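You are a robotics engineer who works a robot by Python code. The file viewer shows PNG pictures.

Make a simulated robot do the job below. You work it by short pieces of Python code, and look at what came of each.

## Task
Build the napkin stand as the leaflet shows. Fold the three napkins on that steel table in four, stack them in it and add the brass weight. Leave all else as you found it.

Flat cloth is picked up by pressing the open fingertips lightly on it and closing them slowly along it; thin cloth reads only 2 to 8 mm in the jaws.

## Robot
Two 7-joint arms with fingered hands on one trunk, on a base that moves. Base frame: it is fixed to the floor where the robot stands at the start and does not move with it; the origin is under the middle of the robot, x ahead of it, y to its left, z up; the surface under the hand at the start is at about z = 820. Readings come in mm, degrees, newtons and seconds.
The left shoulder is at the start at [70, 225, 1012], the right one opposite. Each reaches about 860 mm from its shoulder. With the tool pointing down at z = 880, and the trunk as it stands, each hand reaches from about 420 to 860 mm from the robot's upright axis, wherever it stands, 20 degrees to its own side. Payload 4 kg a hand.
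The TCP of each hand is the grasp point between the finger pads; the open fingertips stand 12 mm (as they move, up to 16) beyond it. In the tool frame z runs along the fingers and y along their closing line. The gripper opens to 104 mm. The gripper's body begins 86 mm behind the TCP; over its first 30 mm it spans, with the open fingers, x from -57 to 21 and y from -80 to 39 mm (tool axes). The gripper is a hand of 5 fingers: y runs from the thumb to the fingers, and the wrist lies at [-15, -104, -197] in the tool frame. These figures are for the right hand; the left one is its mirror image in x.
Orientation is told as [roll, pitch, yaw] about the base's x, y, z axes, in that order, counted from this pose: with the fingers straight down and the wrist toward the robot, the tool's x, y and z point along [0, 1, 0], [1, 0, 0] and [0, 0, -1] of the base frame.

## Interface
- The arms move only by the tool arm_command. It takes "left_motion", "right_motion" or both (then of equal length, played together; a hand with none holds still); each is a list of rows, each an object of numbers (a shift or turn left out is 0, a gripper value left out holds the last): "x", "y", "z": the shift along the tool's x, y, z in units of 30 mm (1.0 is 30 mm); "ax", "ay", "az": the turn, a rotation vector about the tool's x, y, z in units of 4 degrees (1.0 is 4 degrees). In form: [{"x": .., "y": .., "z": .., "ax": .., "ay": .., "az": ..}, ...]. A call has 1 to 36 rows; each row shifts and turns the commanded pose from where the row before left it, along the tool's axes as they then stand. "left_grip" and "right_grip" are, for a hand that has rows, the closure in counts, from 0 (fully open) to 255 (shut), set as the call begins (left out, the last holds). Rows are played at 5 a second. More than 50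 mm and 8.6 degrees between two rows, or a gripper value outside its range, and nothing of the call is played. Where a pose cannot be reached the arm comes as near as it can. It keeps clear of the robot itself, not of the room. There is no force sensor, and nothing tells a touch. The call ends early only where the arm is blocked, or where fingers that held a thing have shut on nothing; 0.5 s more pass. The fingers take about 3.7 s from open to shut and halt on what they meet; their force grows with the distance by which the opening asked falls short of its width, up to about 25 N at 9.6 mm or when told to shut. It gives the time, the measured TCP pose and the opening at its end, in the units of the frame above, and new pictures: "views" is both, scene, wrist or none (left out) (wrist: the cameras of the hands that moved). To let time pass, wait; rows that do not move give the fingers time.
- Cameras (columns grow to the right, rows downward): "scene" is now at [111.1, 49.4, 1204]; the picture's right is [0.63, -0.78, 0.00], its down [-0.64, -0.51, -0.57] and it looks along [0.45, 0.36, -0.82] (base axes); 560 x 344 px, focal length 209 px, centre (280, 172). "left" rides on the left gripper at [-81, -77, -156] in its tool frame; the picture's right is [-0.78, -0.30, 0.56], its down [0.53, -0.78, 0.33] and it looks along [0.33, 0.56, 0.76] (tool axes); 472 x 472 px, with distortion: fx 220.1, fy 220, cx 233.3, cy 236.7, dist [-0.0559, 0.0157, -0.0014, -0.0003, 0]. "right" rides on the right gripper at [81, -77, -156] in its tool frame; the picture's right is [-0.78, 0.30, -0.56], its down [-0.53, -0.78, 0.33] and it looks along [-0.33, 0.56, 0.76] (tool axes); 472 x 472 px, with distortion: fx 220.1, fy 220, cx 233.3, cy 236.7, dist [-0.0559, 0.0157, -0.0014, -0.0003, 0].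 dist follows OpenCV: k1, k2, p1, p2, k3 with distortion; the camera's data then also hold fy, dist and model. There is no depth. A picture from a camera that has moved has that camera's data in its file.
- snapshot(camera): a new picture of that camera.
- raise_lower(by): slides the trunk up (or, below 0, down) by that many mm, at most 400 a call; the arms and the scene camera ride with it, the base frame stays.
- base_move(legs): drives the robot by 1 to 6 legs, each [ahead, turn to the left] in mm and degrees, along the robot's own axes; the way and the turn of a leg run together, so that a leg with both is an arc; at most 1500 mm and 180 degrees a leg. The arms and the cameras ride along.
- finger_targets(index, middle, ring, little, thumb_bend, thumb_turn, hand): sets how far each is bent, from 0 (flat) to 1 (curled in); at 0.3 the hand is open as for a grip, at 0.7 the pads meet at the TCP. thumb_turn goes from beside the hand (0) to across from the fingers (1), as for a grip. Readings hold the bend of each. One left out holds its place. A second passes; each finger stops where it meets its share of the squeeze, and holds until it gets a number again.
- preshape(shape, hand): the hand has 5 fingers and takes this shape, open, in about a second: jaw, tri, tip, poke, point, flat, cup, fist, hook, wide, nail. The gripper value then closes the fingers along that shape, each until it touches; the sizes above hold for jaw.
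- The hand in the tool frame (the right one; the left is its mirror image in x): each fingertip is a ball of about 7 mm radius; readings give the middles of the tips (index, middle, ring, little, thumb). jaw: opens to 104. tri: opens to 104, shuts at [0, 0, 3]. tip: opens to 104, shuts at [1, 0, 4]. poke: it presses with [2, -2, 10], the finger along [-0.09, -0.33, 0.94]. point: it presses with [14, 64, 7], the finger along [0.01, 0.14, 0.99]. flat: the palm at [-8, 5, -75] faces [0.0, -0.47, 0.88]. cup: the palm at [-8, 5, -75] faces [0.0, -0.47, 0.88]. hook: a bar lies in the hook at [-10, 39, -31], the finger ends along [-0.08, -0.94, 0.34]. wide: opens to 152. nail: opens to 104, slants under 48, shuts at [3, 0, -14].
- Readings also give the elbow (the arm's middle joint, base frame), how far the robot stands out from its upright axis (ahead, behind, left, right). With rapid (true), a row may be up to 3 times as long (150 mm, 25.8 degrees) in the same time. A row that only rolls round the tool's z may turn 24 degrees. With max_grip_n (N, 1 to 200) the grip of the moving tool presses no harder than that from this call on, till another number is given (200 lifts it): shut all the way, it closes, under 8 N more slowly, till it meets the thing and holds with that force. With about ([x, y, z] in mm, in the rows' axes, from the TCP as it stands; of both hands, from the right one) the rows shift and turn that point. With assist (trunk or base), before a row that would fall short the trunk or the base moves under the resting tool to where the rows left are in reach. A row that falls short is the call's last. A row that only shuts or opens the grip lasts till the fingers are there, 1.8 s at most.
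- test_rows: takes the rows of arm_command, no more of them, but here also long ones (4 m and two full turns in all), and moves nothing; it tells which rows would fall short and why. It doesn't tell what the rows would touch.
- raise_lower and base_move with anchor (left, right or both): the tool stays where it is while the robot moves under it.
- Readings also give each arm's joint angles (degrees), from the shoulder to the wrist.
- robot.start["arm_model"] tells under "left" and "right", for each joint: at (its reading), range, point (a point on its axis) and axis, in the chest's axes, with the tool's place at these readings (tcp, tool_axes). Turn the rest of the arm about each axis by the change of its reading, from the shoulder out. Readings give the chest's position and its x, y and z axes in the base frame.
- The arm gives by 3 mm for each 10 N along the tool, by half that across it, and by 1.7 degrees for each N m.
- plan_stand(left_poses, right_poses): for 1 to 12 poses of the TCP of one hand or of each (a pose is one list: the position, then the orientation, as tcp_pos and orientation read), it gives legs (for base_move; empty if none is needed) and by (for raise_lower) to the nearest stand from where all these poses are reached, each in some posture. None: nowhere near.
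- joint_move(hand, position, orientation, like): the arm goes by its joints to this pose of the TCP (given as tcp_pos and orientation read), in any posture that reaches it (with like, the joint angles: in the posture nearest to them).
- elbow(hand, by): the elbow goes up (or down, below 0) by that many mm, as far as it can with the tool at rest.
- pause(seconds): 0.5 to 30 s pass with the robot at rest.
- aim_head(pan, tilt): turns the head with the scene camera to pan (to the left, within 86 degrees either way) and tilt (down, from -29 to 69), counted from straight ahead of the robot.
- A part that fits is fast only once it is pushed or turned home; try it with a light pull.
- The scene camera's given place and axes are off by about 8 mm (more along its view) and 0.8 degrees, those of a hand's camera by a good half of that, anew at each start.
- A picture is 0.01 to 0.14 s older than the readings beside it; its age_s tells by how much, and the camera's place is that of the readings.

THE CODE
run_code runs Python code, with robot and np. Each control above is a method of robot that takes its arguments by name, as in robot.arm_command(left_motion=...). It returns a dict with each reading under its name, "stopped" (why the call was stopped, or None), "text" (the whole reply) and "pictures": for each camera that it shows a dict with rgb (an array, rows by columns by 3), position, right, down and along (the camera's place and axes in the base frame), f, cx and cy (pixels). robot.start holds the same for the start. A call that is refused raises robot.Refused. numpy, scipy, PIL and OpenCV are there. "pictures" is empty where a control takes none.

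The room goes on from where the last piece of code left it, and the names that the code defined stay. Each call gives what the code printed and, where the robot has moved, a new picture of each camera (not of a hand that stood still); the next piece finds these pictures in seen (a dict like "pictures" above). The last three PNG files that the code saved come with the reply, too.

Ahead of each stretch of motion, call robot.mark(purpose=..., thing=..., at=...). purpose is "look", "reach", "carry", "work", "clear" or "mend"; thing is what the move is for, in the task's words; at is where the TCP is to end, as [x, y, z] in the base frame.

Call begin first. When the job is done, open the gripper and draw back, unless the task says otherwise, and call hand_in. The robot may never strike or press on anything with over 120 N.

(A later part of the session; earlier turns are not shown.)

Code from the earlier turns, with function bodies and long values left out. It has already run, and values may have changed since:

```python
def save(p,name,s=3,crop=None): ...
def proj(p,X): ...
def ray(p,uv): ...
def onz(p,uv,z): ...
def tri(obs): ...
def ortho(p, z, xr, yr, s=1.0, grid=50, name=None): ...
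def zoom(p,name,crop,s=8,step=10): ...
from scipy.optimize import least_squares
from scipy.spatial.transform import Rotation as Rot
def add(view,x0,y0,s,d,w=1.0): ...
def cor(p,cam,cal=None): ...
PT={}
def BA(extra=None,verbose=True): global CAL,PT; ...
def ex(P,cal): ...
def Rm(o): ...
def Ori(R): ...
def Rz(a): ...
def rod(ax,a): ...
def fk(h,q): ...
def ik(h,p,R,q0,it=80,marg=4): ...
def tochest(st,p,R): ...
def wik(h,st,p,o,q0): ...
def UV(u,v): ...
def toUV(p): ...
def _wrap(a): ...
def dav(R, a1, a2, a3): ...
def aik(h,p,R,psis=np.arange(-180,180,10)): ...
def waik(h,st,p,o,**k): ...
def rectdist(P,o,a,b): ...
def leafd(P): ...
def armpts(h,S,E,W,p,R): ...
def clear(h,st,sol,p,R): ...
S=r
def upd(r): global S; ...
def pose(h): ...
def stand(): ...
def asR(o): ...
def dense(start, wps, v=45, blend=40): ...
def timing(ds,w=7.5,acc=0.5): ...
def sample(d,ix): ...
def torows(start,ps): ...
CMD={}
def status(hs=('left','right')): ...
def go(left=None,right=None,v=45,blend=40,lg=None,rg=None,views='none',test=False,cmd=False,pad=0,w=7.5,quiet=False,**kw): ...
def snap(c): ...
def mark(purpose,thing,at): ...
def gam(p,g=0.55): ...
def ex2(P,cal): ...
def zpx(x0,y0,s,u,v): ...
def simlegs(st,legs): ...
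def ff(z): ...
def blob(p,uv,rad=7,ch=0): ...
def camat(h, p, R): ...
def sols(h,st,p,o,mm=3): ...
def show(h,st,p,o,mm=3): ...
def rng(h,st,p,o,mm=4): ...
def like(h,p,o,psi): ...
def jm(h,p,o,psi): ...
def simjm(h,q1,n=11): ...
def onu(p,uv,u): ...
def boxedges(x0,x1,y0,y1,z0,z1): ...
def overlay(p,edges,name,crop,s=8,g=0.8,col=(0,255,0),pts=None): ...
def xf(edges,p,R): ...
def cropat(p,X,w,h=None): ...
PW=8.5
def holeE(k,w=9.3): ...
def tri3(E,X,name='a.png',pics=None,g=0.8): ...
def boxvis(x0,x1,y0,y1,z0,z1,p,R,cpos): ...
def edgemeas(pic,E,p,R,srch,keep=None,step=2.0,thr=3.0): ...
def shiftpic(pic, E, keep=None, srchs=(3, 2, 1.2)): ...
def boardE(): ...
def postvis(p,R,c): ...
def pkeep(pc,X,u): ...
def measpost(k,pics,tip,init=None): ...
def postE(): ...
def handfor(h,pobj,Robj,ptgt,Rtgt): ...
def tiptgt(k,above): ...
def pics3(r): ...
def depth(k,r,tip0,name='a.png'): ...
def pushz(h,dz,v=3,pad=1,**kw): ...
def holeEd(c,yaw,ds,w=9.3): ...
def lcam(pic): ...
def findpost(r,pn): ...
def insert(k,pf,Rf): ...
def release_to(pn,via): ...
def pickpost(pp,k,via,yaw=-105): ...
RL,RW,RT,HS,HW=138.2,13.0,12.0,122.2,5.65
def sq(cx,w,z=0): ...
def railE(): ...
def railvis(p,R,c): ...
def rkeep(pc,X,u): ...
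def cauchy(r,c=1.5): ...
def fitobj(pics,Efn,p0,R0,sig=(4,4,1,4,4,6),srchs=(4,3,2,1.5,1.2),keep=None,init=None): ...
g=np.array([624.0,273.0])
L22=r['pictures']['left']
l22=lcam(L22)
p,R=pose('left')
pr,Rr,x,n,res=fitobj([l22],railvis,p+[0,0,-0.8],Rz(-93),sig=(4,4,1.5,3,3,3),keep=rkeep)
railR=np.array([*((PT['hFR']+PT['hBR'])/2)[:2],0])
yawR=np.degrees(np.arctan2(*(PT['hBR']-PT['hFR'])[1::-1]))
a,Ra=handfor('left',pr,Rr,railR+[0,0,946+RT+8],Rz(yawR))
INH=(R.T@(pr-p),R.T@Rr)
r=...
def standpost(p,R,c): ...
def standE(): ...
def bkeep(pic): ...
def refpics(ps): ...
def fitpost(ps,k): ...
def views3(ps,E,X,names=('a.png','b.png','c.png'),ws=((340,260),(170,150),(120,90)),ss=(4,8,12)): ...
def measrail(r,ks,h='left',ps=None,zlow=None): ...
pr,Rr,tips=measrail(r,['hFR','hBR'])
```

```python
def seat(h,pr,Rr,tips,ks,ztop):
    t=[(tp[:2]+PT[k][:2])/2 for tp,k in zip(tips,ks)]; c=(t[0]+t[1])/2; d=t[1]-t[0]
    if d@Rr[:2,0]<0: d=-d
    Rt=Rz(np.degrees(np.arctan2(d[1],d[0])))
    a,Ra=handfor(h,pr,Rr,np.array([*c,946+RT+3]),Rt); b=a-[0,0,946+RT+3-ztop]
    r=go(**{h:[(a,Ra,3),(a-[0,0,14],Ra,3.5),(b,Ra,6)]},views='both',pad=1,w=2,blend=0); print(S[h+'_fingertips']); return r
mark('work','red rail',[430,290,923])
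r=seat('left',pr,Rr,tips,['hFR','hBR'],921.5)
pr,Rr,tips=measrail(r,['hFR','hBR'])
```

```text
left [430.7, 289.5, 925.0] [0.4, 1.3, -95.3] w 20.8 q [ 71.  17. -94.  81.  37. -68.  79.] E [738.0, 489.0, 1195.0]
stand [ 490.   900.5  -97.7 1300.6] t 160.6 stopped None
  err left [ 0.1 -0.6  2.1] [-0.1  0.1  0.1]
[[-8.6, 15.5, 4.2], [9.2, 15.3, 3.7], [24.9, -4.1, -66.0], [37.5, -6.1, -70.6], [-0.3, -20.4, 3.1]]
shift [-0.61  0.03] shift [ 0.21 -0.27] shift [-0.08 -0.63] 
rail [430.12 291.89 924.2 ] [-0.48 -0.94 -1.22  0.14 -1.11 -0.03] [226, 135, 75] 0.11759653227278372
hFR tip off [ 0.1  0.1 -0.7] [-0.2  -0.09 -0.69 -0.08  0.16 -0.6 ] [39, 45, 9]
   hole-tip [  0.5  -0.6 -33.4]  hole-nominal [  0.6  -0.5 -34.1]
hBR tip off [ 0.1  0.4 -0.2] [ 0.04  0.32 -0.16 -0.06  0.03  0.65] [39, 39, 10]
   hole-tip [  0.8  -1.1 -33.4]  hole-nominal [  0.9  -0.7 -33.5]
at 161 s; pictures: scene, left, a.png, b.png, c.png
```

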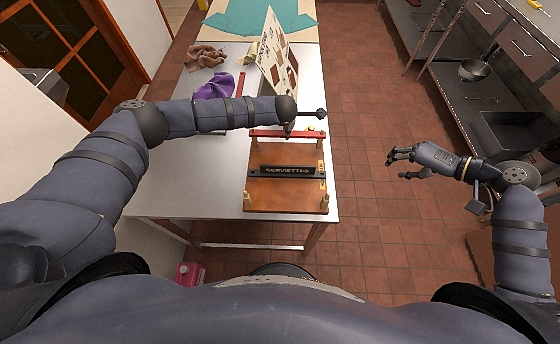

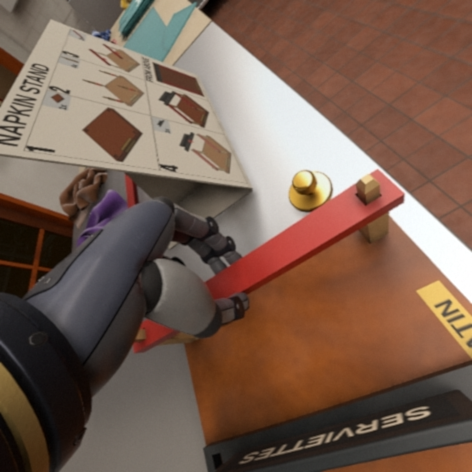

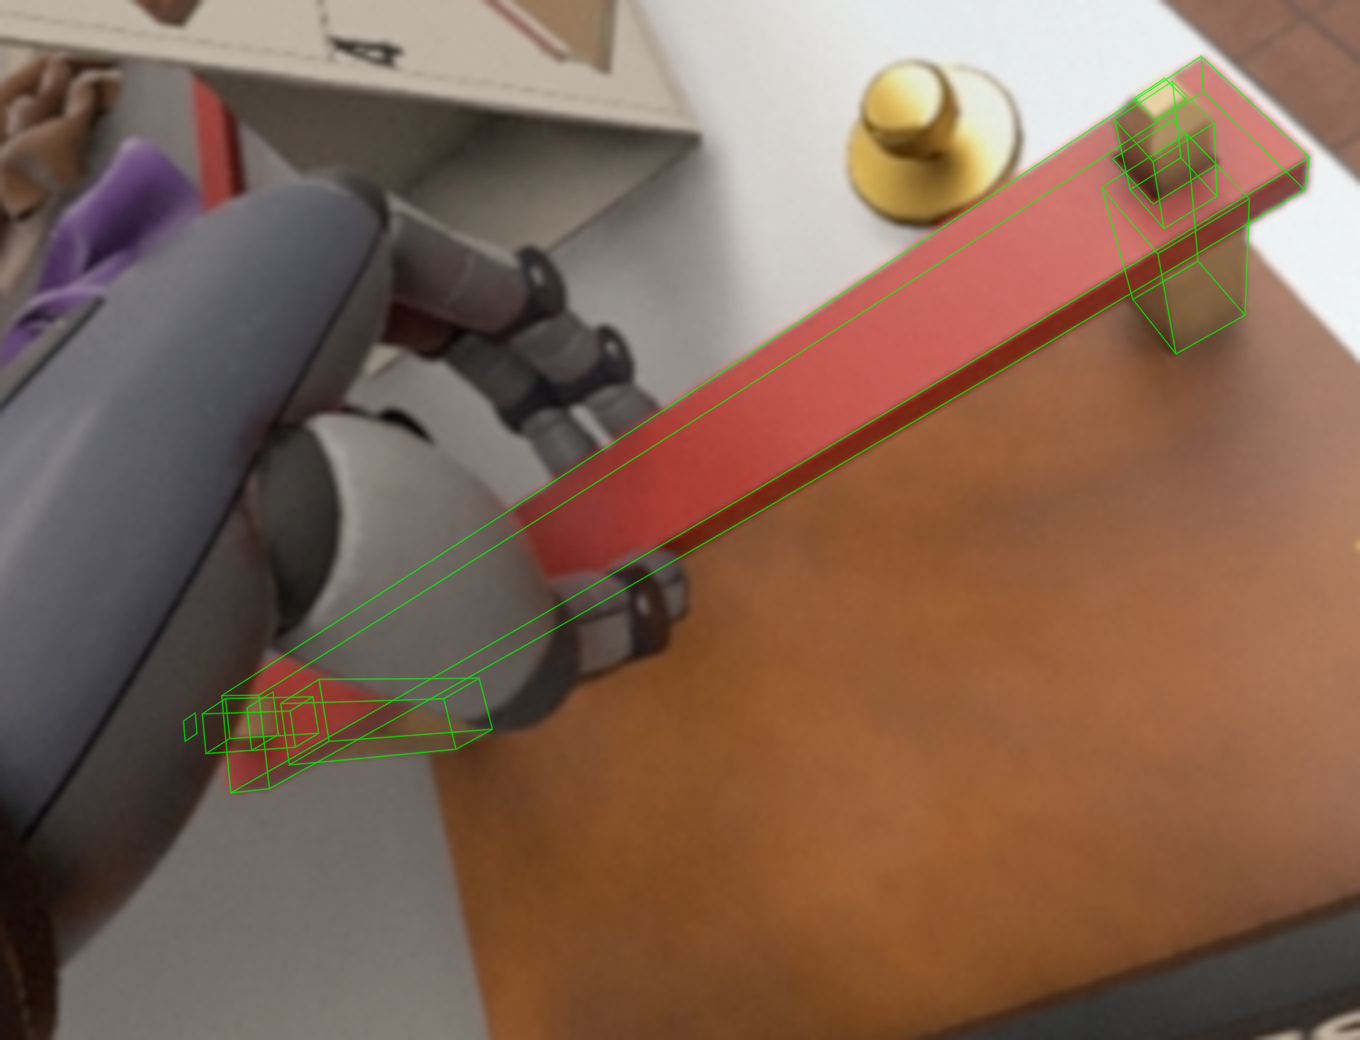

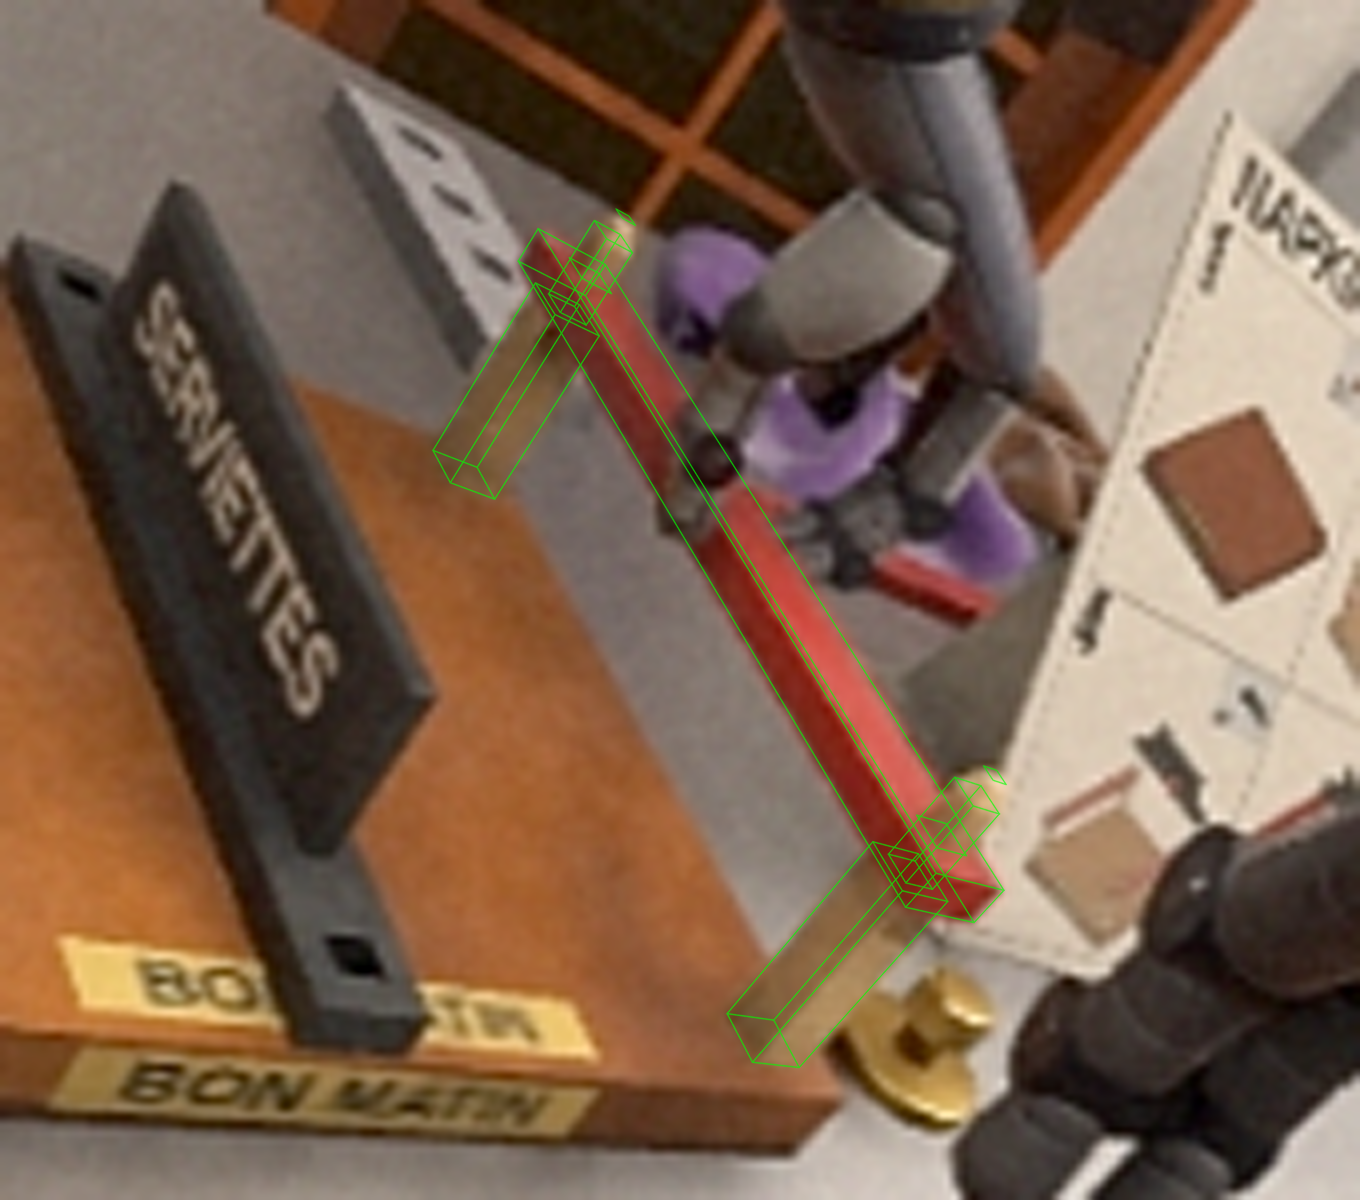

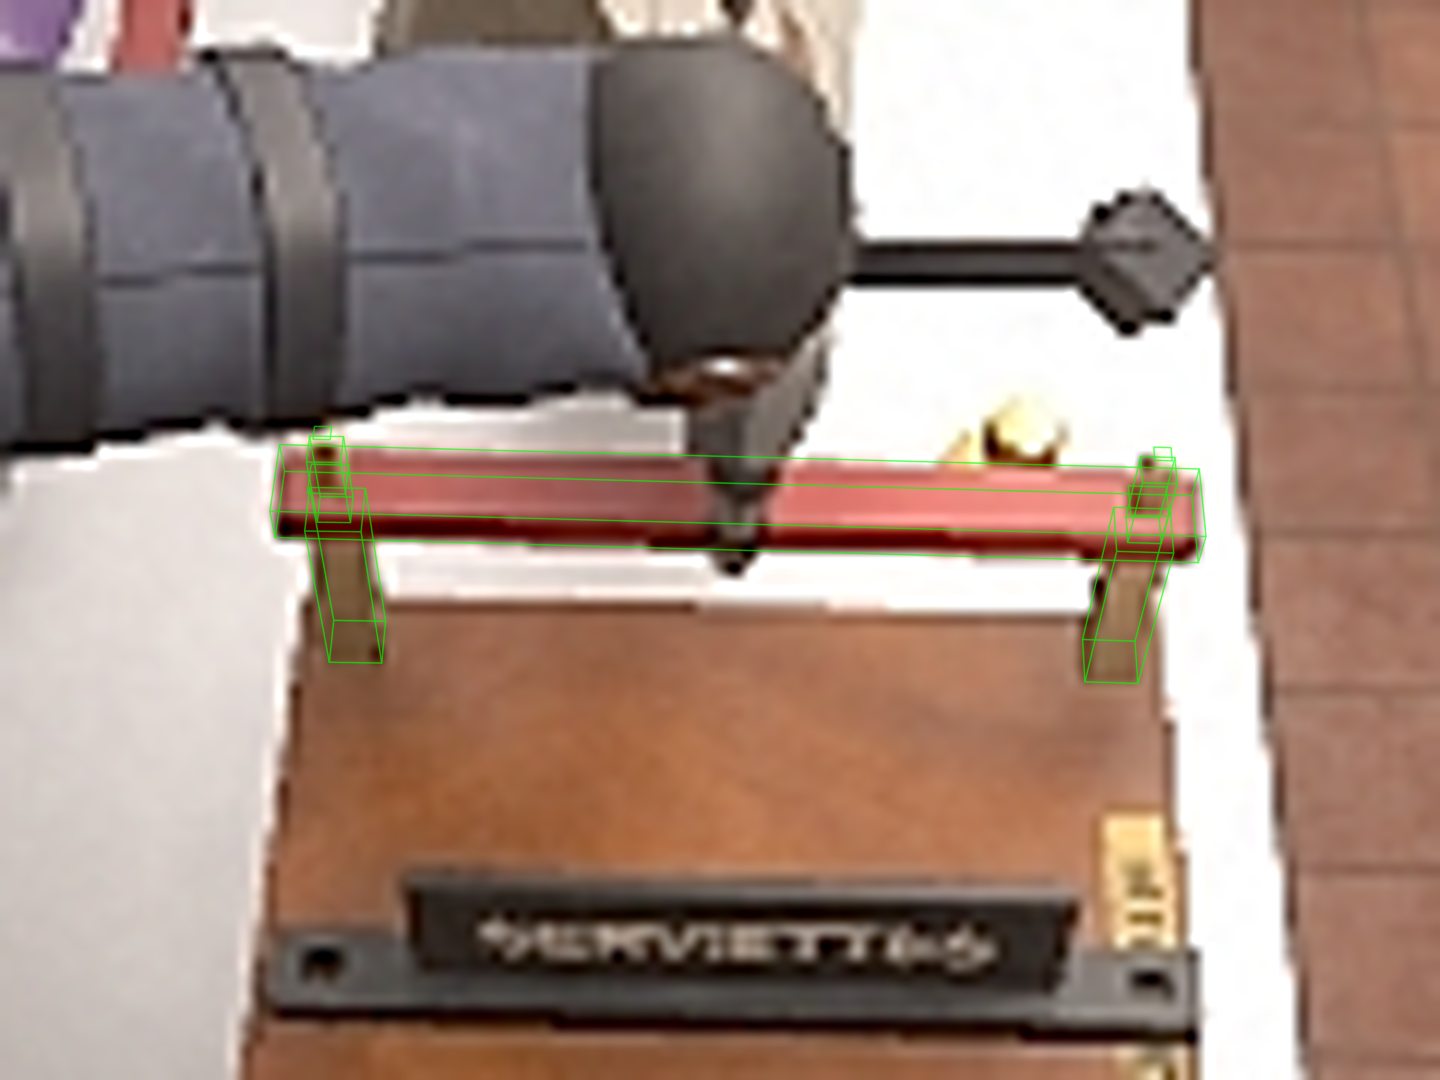

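```python
p,R=CMD['left']; mark('clear','red rail',[p[0],p[1],990])
upd(robot.arm_command(left_motion=[{'z':-0.06},{'x':0}],left_grip=150))
p,R=pose('left')
h2=PT['r2L']; POKE=np.array([-2,-2,10.])
Rp=Rm([0,-25,-102]); tp=h2+[0,0,35]-Rp@POKE
mark('reach','second red rail',tp-[0,0,35])
r=go(left=[([p[0],p[1],985],R,30),([560,290,1040],[0,-8,-100]),([640,230,1030],[0,-18,-102])],blend=30)
upd(robot.preshape(shape='poke',hand='left')); print(S['left_fingertips'])
upd(robot.raise_lower(by=-100)); status()
show('left',stand(),tp,Rp); show('left',stand(),tp-[0,0,37],Rp)
```

```text
left [640.1, 230.7, 1029.8] [-0.1, -18.1, -101.8] w 41.6 q [ 75.  55. -90. 103.  27. -48.  70.] E [932.0, 568.0, 1245.0]
stand [ 489.9  900.   -97.7 1299.9] t 164.0 stopped None
  err left [ 0.1  0.7 -0.2] [-0.1  0.1  0.2]
[[-1.9, 3.0, 4.4], [9.3, -3.6, -45.0], [24.8, -7.4, -49.9], [38.2, -7.6, -57.0], [-11.8, 0.3, -38.7]]
left [640.3, 230.9, 930.7] [-0.1, -18.1, -101.8] w 0.0 q [ 76.  55. -91. 103.  27. -47.  71.] E [932.0, 567.0, 1148.0]
right [135.0, 494.5, 891.0] [-0.3, -24.8, -44.6] w 33.5 q [ -7.  36.  18. 110.  88. -72. -55.] E [63.0, 899.0, 936.0]
stand [ 490.2  900.3  -97.7 1200.2] t 167.4 stopped None
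left st [ 490.  900.  -98. 1200.] p [646.  52. 877.] d 608
    -20 [ 52.  -2.  23.  44.  10. -36. -33.] mg 21 E [ 666.  532. 1012.] clr (97, 88, 343)
    -10 [ 51.   2.  14.  44.  14. -36. -27.] mg 25 E [ 683.  533. 1007.] clr (97, 88, 343)
    0 [ 50.   5.   5.  44.  18. -35. -20.] mg 28 E [ 701.  534. 1006.] clr (97, 88, 343)
    10 [ 50.   9.  -5.  44.  22. -33. -14.] mg 32 E [ 719.  533. 1007.] clr (97, 88, 327)
    20 [ 51.  13. -14.  44.  25. -32.  -7.] mg 36 E [ 736.  531. 1012.] clr (97, 88, 310)
    30 [ 52.  16. -24.  44.  29. -30.  -0.] mg 39 E [ 752.  529. 1019.] clr (97, 88, 294)
    40 [ 54.  19. -34.  44.  32. -28.   6.] mg 42 E [ 766.  526. 1028.] clr (97, 88, 279)
    50 [ 56.  22. -44.  44.  35. -26.  14.] mg 42 E [ 779.  521. 1040.] clr (97, 88, 267)
    60 [ 59.  25. -54.  44.  37. -24.  21.] mg 42 E [ 789.  517. 1054.] clr (97, 88, 256)
    70 [ 63.  26. -65.  44.  39. -21.  29.] mg 42 E [ 796.  512. 1069.] clr (97, 88, 248)
    80 [ 67.  28. -76.  44.  40. -19.  38.] mg 42 E [ 801.  506. 1086.] clr (97, 88, 243)
    90 [ 71.  28. -87.  44.  40. -16.  48.] mg 42 E [ 802.  501. 1103.] clr (97, 88, 241)
    100 [ 75.  28. -99.  44.  37. -14.  60.] mg 42 E [ 801.  495. 1119.] clr (97, 88, 242)
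    110 [  79.   27. -110.   44.   32.  -11.   74.] mg 37 E [ 796.  490. 1136.] clr (97, 88, 247)
    120 [  83.   26. -121.   44.   23.  -10.   93.] mg 26 E [ 789.  485. 1151.] clr (97, 88, 254)
    130 [  86.   23. -131.   44.    9.   -9.  117.] mg 16 E [ 778.  481. 1165.] clr (97, 88, 264)
    140 [  89.   21. -142.   44.   -8.   -9.  143.] mg 5 E [ 766.  477. 1177.] clr (97, 88, 276)
left st [ 490.  900.  -98. 1200.] p [646.  52. 840.] d 621
    -20 [ 52.  -0.  24.  36.  14. -30. -38.] mg 23 E [ 673.  530. 1013.] clr (111, 51, 343)
    -10 [ 51.   3.  14.  36.  18. -29. -32.] mg 26 E [ 687.  531. 1009.] clr (111, 51, 343)
    0 [ 51.   6.   5.  36.  22. -28. -25.] mg 29 E [ 701.  532. 1008.] clr (111, 51, 343)
    10 [ 51.   9.  -5.  36.  26. -26. -19.] mg 32 E [ 715.  531. 1009.] clr (111, 51, 331)
    20 [ 51.  12. -15.  36.  29. -25. -12.] mg 34 E [ 729.  530. 1013.] clr (111, 51, 317)
    30 [ 52.  14. -24.  36.  33. -23.  -5.] mg 34 E [ 741.  527. 1018.] clr (111, 51, 304)
    40 [ 54.  17. -34.  36.  36. -21.   2.] mg 34 E [ 753.  524. 1026.] clr (111, 51, 293)
    50 [ 56.  19. -44.  36.  38. -19.   9.] mg 34 E [ 763.  521. 1035.] clr (111, 51, 282)
    60 [ 58.  21. -55.  36.  40. -17.  17.] mg 34 E [ 771.  516. 1046.] clr (111, 51, 274)
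    70 [ 61.  23. -65.  36.  41. -15.  25.] mg 34 E [ 777.  512. 1058.] clr (111, 51, 268)
    80 [ 64.  24. -76.  36.  41. -13.  35.] mg 34 E [ 780.  507. 1071.] clr (111, 51, 264)
    90 [ 68.  24. -87.  36.  39. -11.  47.] mg 34 E [ 781.  502. 1084.] clr (111, 51, 262)
    100 [ 71.  24. -98.  36.  34.  -9.  62.] mg 34 E [ 780.  496. 1097.] clr (111, 51, 263)
    110 [  74.   23. -109.   36.   25.   -8.   81.] mg 34 E [ 776.  492. 1109.] clr (111, 51, 266)
    120 [  77.   22. -120.   36.    9.   -7.  106.] mg 27 E [ 770.  487. 1121.] clr (111, 51, 272)
    130 [  80.   20. -130.   36.   -9.   -7.  134.] mg 17 E [ 762.  483. 1132.] clr (111, 51, 280)
    140 [  82.   18. -140.   36.  -25.   -8.  160.] mg 7 E [ 752.  479. 1141.] clr (111, 51, 290)
at 167 s; pictures: scene, right, left
```

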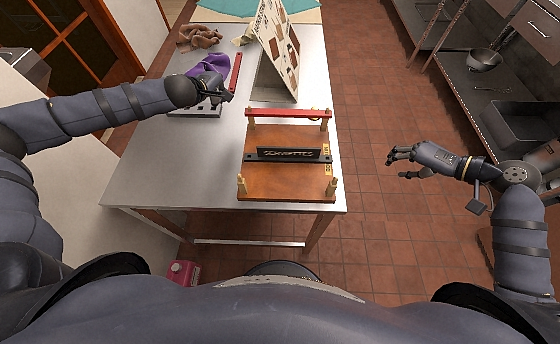

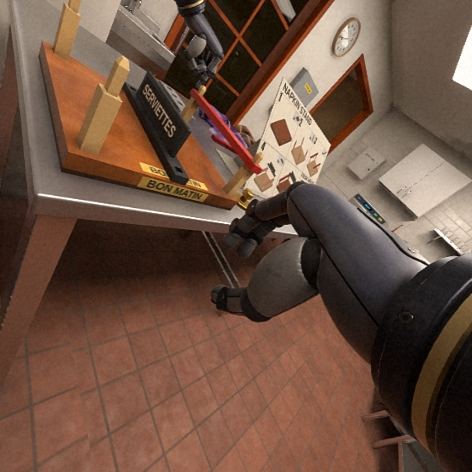

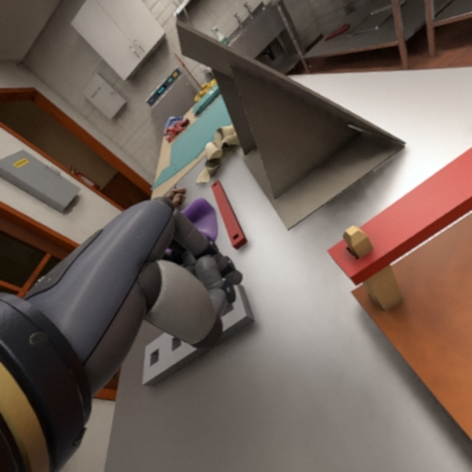

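```python
BALL=np.array([-1.9,3.0,4.4])
def ballpose(X,o): R=Rm(o); return np.array(X,float)-R@BALL,R
r=go(left=[ballpose([644,140,925],[0,-23,-102]),(*ballpose([*h2[:2],880],[0,-25,-102]),35),(*ballpose([*h2[:2],856],[0,-25,-102]),15)],views='both',pad=1)
L23=r['pictures']['left']; l23=lcam(L23)
pr2,Rr2,x,n,res=fitobj([l23],railvis,np.array([632.4,-71.6,831.8]),Rz(-95.3),sig=(3,3,0.3,0.1,0.1,1),keep=rkeep); print(pr2,x,n,res,pr2+Rr2@[-HS,0,0])
p,R=pose('left'); print(p+R@np.array(S['left_fingertips'][0]))
overlay(l23,xf(railE(),pr2,Rr2),'a.png',(180,160,340,320),7,pts=[p+R@BALL])
```

```text
left [646.3, 54.4, 857.6] [0.2, -24.6, -102.4] w 0.0 q [ 72.  27. -96.  42.  37. -12.  57.] E [795.0, 498.0, 1105.0]
stand [ 490.1  900.1  -97.7 1201.1] t 169.5 stopped None
  err left [-0.2  0.3 -1.1] [ 0.4 -0.3 -0.3]
[633.   -70.36 831.75] [ 0.6   1.24 -0.05  0.01  0.    0.36] [117] 0.17439810692367821 [643.51  51.39 831.78]
[643.77  52.16 854.99]
at 170 s; pictures: scene, left, a.png
```

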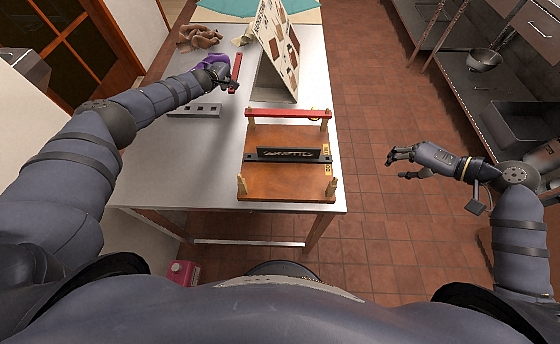

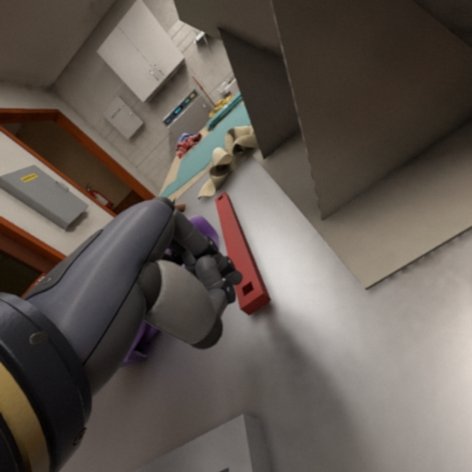

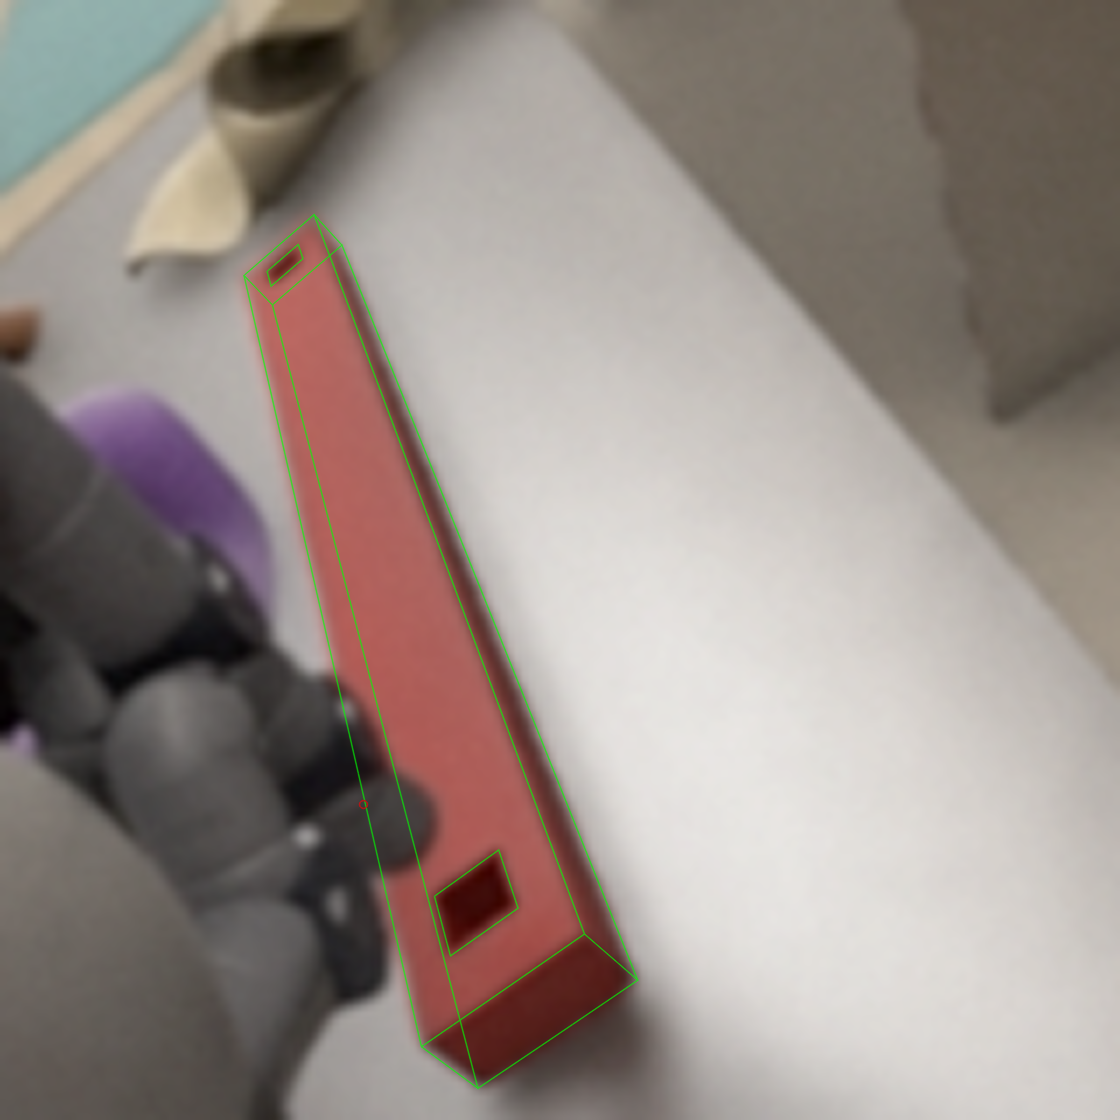

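```python
mark('carry','second red rail',[*UV(390,213),839])
zb=834.5
r=go(left=[(*ballpose([644.5,51,zb],[0,-25,-102]),7)],pad=1,views='wrist')
save(gam(r['pictures']['left'],0.8),'b.png',5,crop=(180,200,320,340))
r=go(left=[(*ballpose([*UV(404,450),zb],[0,-5,-102]),15),(*ballpose([*UV(392,380),zb],[0,0,-102]),25),(*ballpose([*UV(390,213),zb],[0,0,-102]),28)],cmd=True,pad=1,views='both',w=5)
```

```text
left [646.9, 54.5, 839.5] [0.0, -25.1, -101.9] w 0.0 q [ 69.  25. -92.  38.  33. -11.  58.] E [786.0, 500.0, 1090.0]
stand [ 490.   900.4  -97.7 1201.2] t 170.6 stopped None
  err left [-0.4 -0.6  2.3] [-0.1  0.   0.1]
left [647.4, 353.0, 838.2] [-0.1, -0.6, -101.8] w 0.0 q [  84.   56. -114.  114.   32.  -51.   81.] E [938.0, 569.0, 1172.0]
stand [ 490.2  900.3  -97.7 1201. ] t 174.0 stopped None
  err left [-0.7  0.1 -0.7] [-0.6  0.2  0.2]
at 174 s; pictures: scene, left, b.png
```

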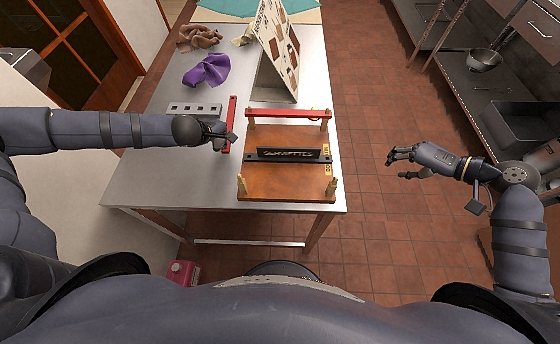

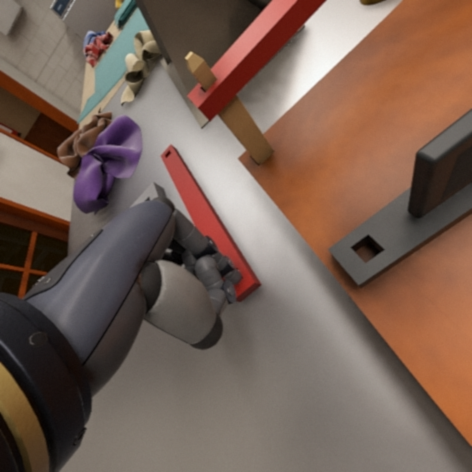

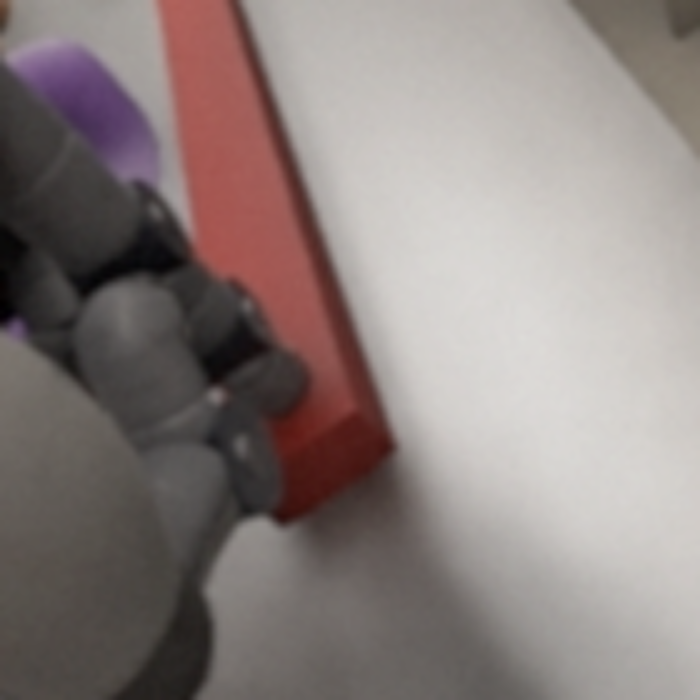

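```python
ps=[lcam(r['pictures']['left']),cor(r['pictures']['scene'],'scene')]
pr2,Rr2,x,n,res=fitobj(ps,railvis,np.array([*UV(393,335),831.8]),Rz(-93),sig=(8,8,0.3,0.1,0.1,3),keep=rkeep,srchs=(8,6,4,3,2,1.3)); print(pr2,toUV(pr2),x,n,res)
overlay(ps[0],xf(railE(),pr2,Rr2),'a.png',(140,130,300,320),6)
yaw2=np.degrees(np.arctan2(Rr2[1,0],Rr2[0,0])); print(yaw2)
show('left',stand(),[*pr2[:2],832],[0,0,yaw2-90])
```

```text
[639.07 230.68 831.7 ] [393.03 332.87] [ 0.2   2.12 -0.1   0.    0.01  0.78] [223, 45] 0.1356193908773078
-92.21874344674157
left st [ 490.  900.  -98. 1201.] p [639. 231. 832.] d 615
    -20 [  56.    3.   25.   40.   17. -100.  -98.] mg 15 E [ 691.  518. 1030.] clr (149, 66, 298)
    -10 [ 54.   6.  16.  40.  27. -99. -95.] mg 16 E [ 706.  520. 1026.] clr (149, 66, 298)
    0 [ 54.   9.   7.  40.  37. -97. -92.] mg 18 E [ 722.  522. 1025.] clr (149, 66, 298)
    10 [ 54.  13.  -3.  40.  47. -95. -89.] mg 20 E [ 738.  522. 1026.] clr (149, 66, 298)
    20 [ 54.  16. -12.  40.  56. -92. -87.] mg 23 E [ 753.  522. 1030.] clr (149, 66, 292)
    30 [ 55.  19. -22.  40.  66. -89. -86.] mg 26 E [ 768.  521. 1037.] clr (149, 66, 278)
    40 [ 57.  22. -32.  40.  75. -86. -84.] mg 29 E [ 781.  520. 1046.] clr (149, 66, 264)
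    50 [ 59.  25. -42.  40.  84. -82. -84.] mg 33 E [ 792.  517. 1056.] clr (149, 66, 253)
    60 [ 62.  27. -53.  40.  94. -79. -84.] mg 36 E [ 801.  514. 1069.] clr (149, 66, 243)
    70 [ 65.  29. -64.  40. 103. -75. -84.] mg 38 E [ 808.  511. 1082.] clr (149, 66, 236)
    80 [ 68.  30. -75.  40. 113. -72. -85.] mg 38 E [ 813.  507. 1097.] clr (149, 66, 231)
    90 [ 72.  30. -86.  40. 123. -69. -87.] mg 38 E [ 814.  502. 1112.] clr (149, 66, 229)
    100 [ 76.  30. -98.  40. 133. -66. -89.] mg 31 E [ 813.  498. 1127.] clr (149, 66, 230)
    110 [  80.   30. -109.   40.  143.  -64.  -92.] mg 21 E [ 810.  493. 1142.] clr (149, 66, 234)
    120 [  83.   28. -120.   40.  154.  -62.  -96.] mg 10 E [ 803.  489. 1156.] clr (149, 66, 240)
at 174 s; pictures: a.png
```

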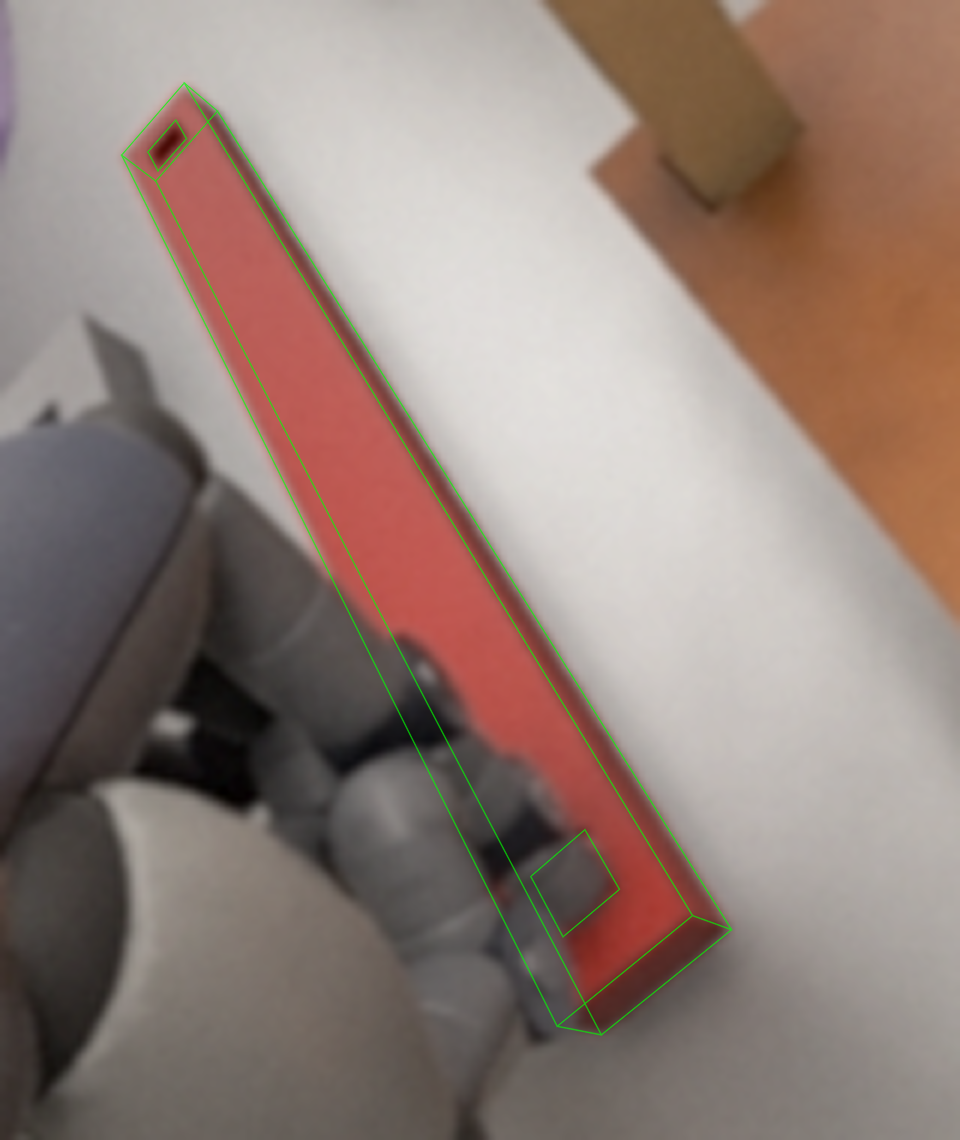

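```python
g=np.array([639.0,230.5]); yg=yaw2-90
mark('reach','second red rail',[*g,832])
p,R=pose('left')
r=go(left=[([p[0],p[1],870],R,15),([665,290,930],[0,0,-145])],blend=15,quiet=True)
upd(robot.preshape(shape='tri',hand='left'))
r=go(left=[([g[0]+6,g[1]+8,925],[0,0,yg],20),([*g,880],[0,0,yg],15)],lg=166,pad=2,views='wrist'); print(S['left_fingertips'])
l24=lcam(r['pictures']['left'])
pr2b,Rr2b,x,n,res=fitobj([l24],railvis,pr2,Rr2,sig=(4,4,0.3,0.1,0.1,2),keep=rkeep); print(pr2b,x,n,res)
```

```text
left [638.2, 231.1, 880.1] [-0.1, 0.0, 177.5] w 36.2 q [ 81.  34. -98.  47. 132. -67. -84.] E [831.0, 499.0, 1155.0]
stand [ 490.1  900.1  -97.7 1200.6] t 179.4 stopped None
  err left [-0.8  0.6  0.1] [ 0.1 -0.  -0.3]
[[-9.2, 25.3, 4.4], [8.7, 25.1, 3.4], [24.8, -6.8, -55.0], [37.4, -8.1, -60.5], [0.1, -26.5, 2.9]]
[639.28 232.58 831.53] [ 0.21  1.9  -0.18  0.03  0.    0.89] [106] 0.3252071694048398
at 179 s; pictures: scene, left
```

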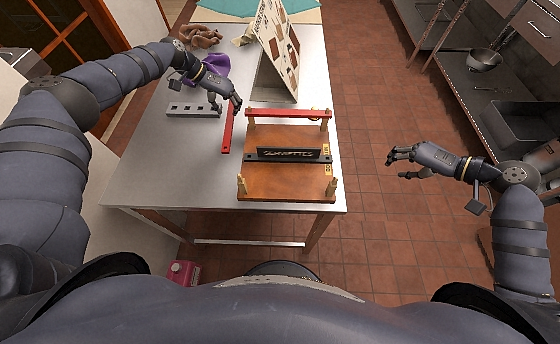

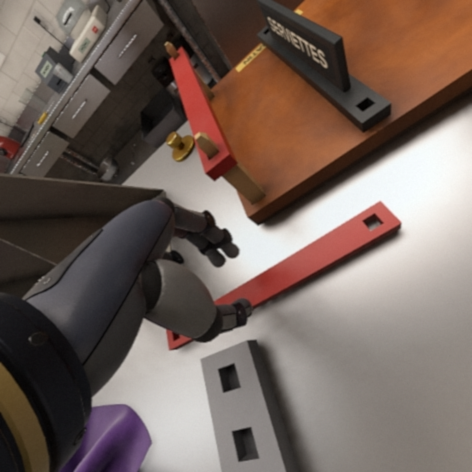

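```python
g=np.array([639.2,231.5]); yg=-181.8
r=go(left=[([*g,832],[0,0,yg],12)],lg=166,pad=1)
r=upd(robot.arm_command(left_motion=[{'x':0}]*2,left_grip=255,max_grip_n=10)); status(['left']); print(S['left_fingertips'])
railL=np.array([*((PT['hFL']+PT['hBL'])/2)[:2],0]); yawL=np.degrees(np.arctan2(*(PT['hBL']-PT['hFL'])[1::-1]))
mark('carry','second red rail',railL+[0,0,925])
r=go(left=[([*g,855],[0,0,yg],8),([*g,880],None,20)],views='both',pad=1); print(S['left_fingertips'])
l25=lcam(r['pictures']['left']); p,R=pose('left')
pr,Rr,x,n,res=fitobj([l25],railvis,p+[3,0,-0.5],Rz(yg+90),sig=(4,4,1.5,3,3,3),keep=rkeep); print(pr-p,x,n,res)
overlay(l25,xf(railE(),pr,Rr),'b.png',(120,150,420,370),4)
INH=(R.T@(pr-p),R.T@Rr)
```

```text
left [639.6, 231.8, 832.4] [0.0, 0.0, 178.0] w 36.2 q [ 76.  31. -96.  41. 132. -66. -88.] E [817.0, 499.0, 1126.0]
stand [ 490.1  900.2  -97.7 1200.6] t 180.9 stopped None
  err left [0.4 0.3 0.4] [ 0.  -0.  -0.2]
left [640.0, 231.9, 832.2] [-0.1, 0.1, 178.0] w 21.3 q [ 76.  31. -96.  41. 131. -66. -88.] E [817.0, 499.0, 1126.0]
stand [ 490.2  900.1  -97.7 1200.6] t 182.6 stopped None
[[-8.8, 16.2, 3.9], [9.1, 16.0, 4.2], [25.0, -7.2, -61.9], [36.4, -7.8, -67.2], [-0.3, -20.2, 3.5]]
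left [639.4, 231.3, 879.6] [-0.1, 0.1, 178.5] w 20.8 q [ 82.  34. -99.  48. 132. -66. -83.] E [834.0, 500.0, 1155.0]
stand [ 490.2  899.9  -97.7 1199.6] t 184.5 stopped None
  err left [ 0.2 -0.2 -0.4] [ 0.1 -0.1  0.3]
[[-8.8, 16.2, 3.9], [9.1, 16.0, 4.2], [25.5, -4.2, -66.5], [36.5, -5.0, -70.6], [-0.3, -20.2, 3.5]]
[ 5.3  -0.31 -0.49] [ 2.3  -0.31  0.01  1.66 -1.17 -1.45] [90] 0.2726394438377311
at 185 s; pictures: scene, left, b.png
```

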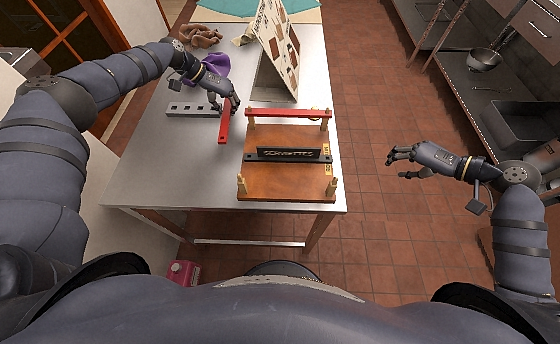

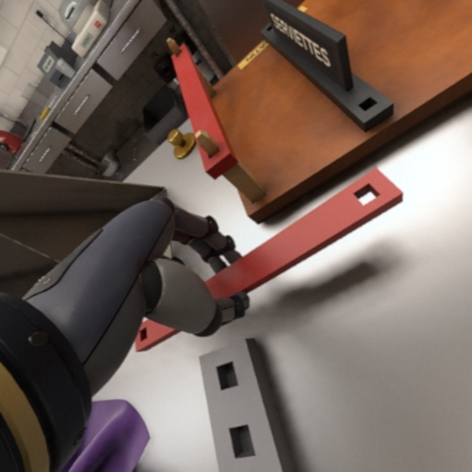

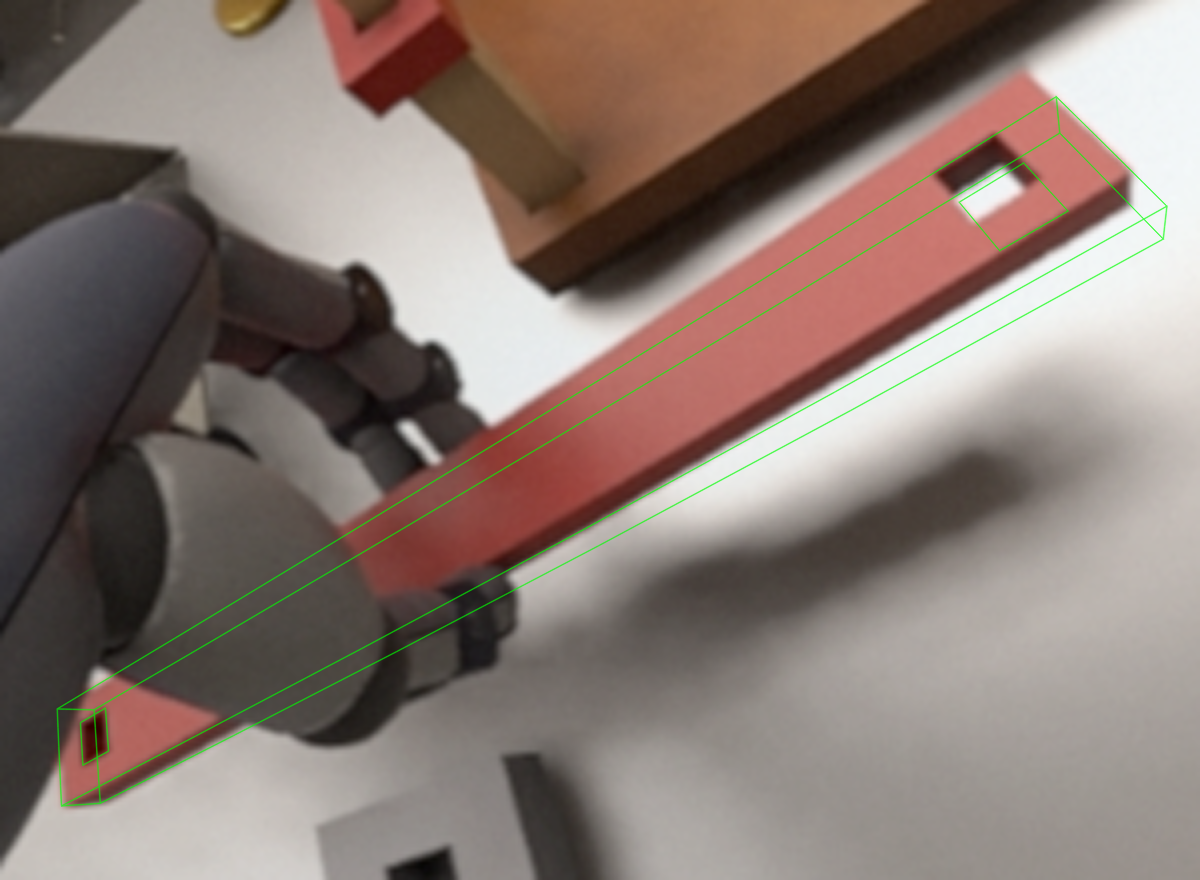

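```python
def rkeep(pc,X,u):
    im=pc['rgb'].astype(float)+1; i,j=int(round(u[1])),int(round(u[0])); w=im[i-2:i+3,j-2:j+3]
    a=w[...,0]/w[...,1]; b=w[...,1]/w[...,2]
    return (((a>2.0)&(b<1.45))|((a>1.5)&(b<1.2))).sum()>=3
pr,Rr,x,n,res=fitobj([l25],railvis,p+[3,0,-0.5],Rz(yg+90),sig=(4,4,1.5,3,3,3),keep=rkeep,init=[0,0,1,1.8,1.5,0.4],srchs=(6,4,3,2,1.3)); print(pr-p,x,n,res)
assert res<0.15
INH=(R.T@(pr-p),R.T@Rr)
upd(robot.raise_lower(by=100))
p,R=pose('left'); pr,Rr=p+R@INH[0],R@INH[1]
a,Ra=handfor('left',pr,Rr,railL+[1,1,946+RT+8],Rz(yawL)); print(a,Ori(Ra),rng('left',stand(),a+[0,0,20],Ra))
r=go(left=[([620,330,1000],[0,0,-155]),([490,500,990],[0,0,-105]),(a+[0,0,18],Ra,25),(a,Ra,10)],views='both',pad=2,blend=30,w=6); print(S['left_fingertips'])
pr,Rr,tips=measrail(r,['hFL','hBL'])
```

```text
[ 1.59  0.2  -1.23] [-1.41  0.2  -0.73  1.37 -0.15  0.45] [392] 0.08178529822117596
[451.15 534.98 967.23] [  1.27  -0.01 -95.  ] d=306 psi [-20, 150, 11]
left [450.8, 535.3, 967.4] [1.0, -0.4, -95.1] w 20.8 q [  76.   16. -109.  129.   33. -101.  118.] E [734.0, 482.0, 1218.0]
stand [ 489.7  900.1  -97.7 1300.2] t 190.4 stopped None
  err left [-0.4  0.3  0.2] [-0.4  0.3 -0.1]
[[-8.8, 16.2, 3.9], [9.1, 16.0, 4.2], [25.5, -4.2, -66.5], [36.5, -5.0, -70.6], [-0.3, -20.2, 3.5]]
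shift [-0.63 -0.4 ] shift [ 0.07 -0.3 ] shift [-0.07 -0.58] 
rail [450.82 537.29 966.81] [ 0.1   0.4   0.66 -0.18 -0.03  0.03] [370, 150, 33] 0.15606538026127073
hFL tip off [-0.1 -0.3 -1.2] [ 0.52  0.11 -1.15  0.21 -0.3   3.69] [56, 86, 18]
   hole-tip [ 0.6  2.1 10.5]  hole-nominal [0.6 1.8 9.3]
hBL tip off [ 0.5 -0.5 -0.4] [-0.01 -0.13 -0.38  0.17  0.24  1.59] [39, 61, 16]
   hole-tip [0.3 1.9 8.7]  hole-nominal [0.8 1.4 8.3]
at 190 s; pictures: scene, right, left, a.png, b.png, c.png
```

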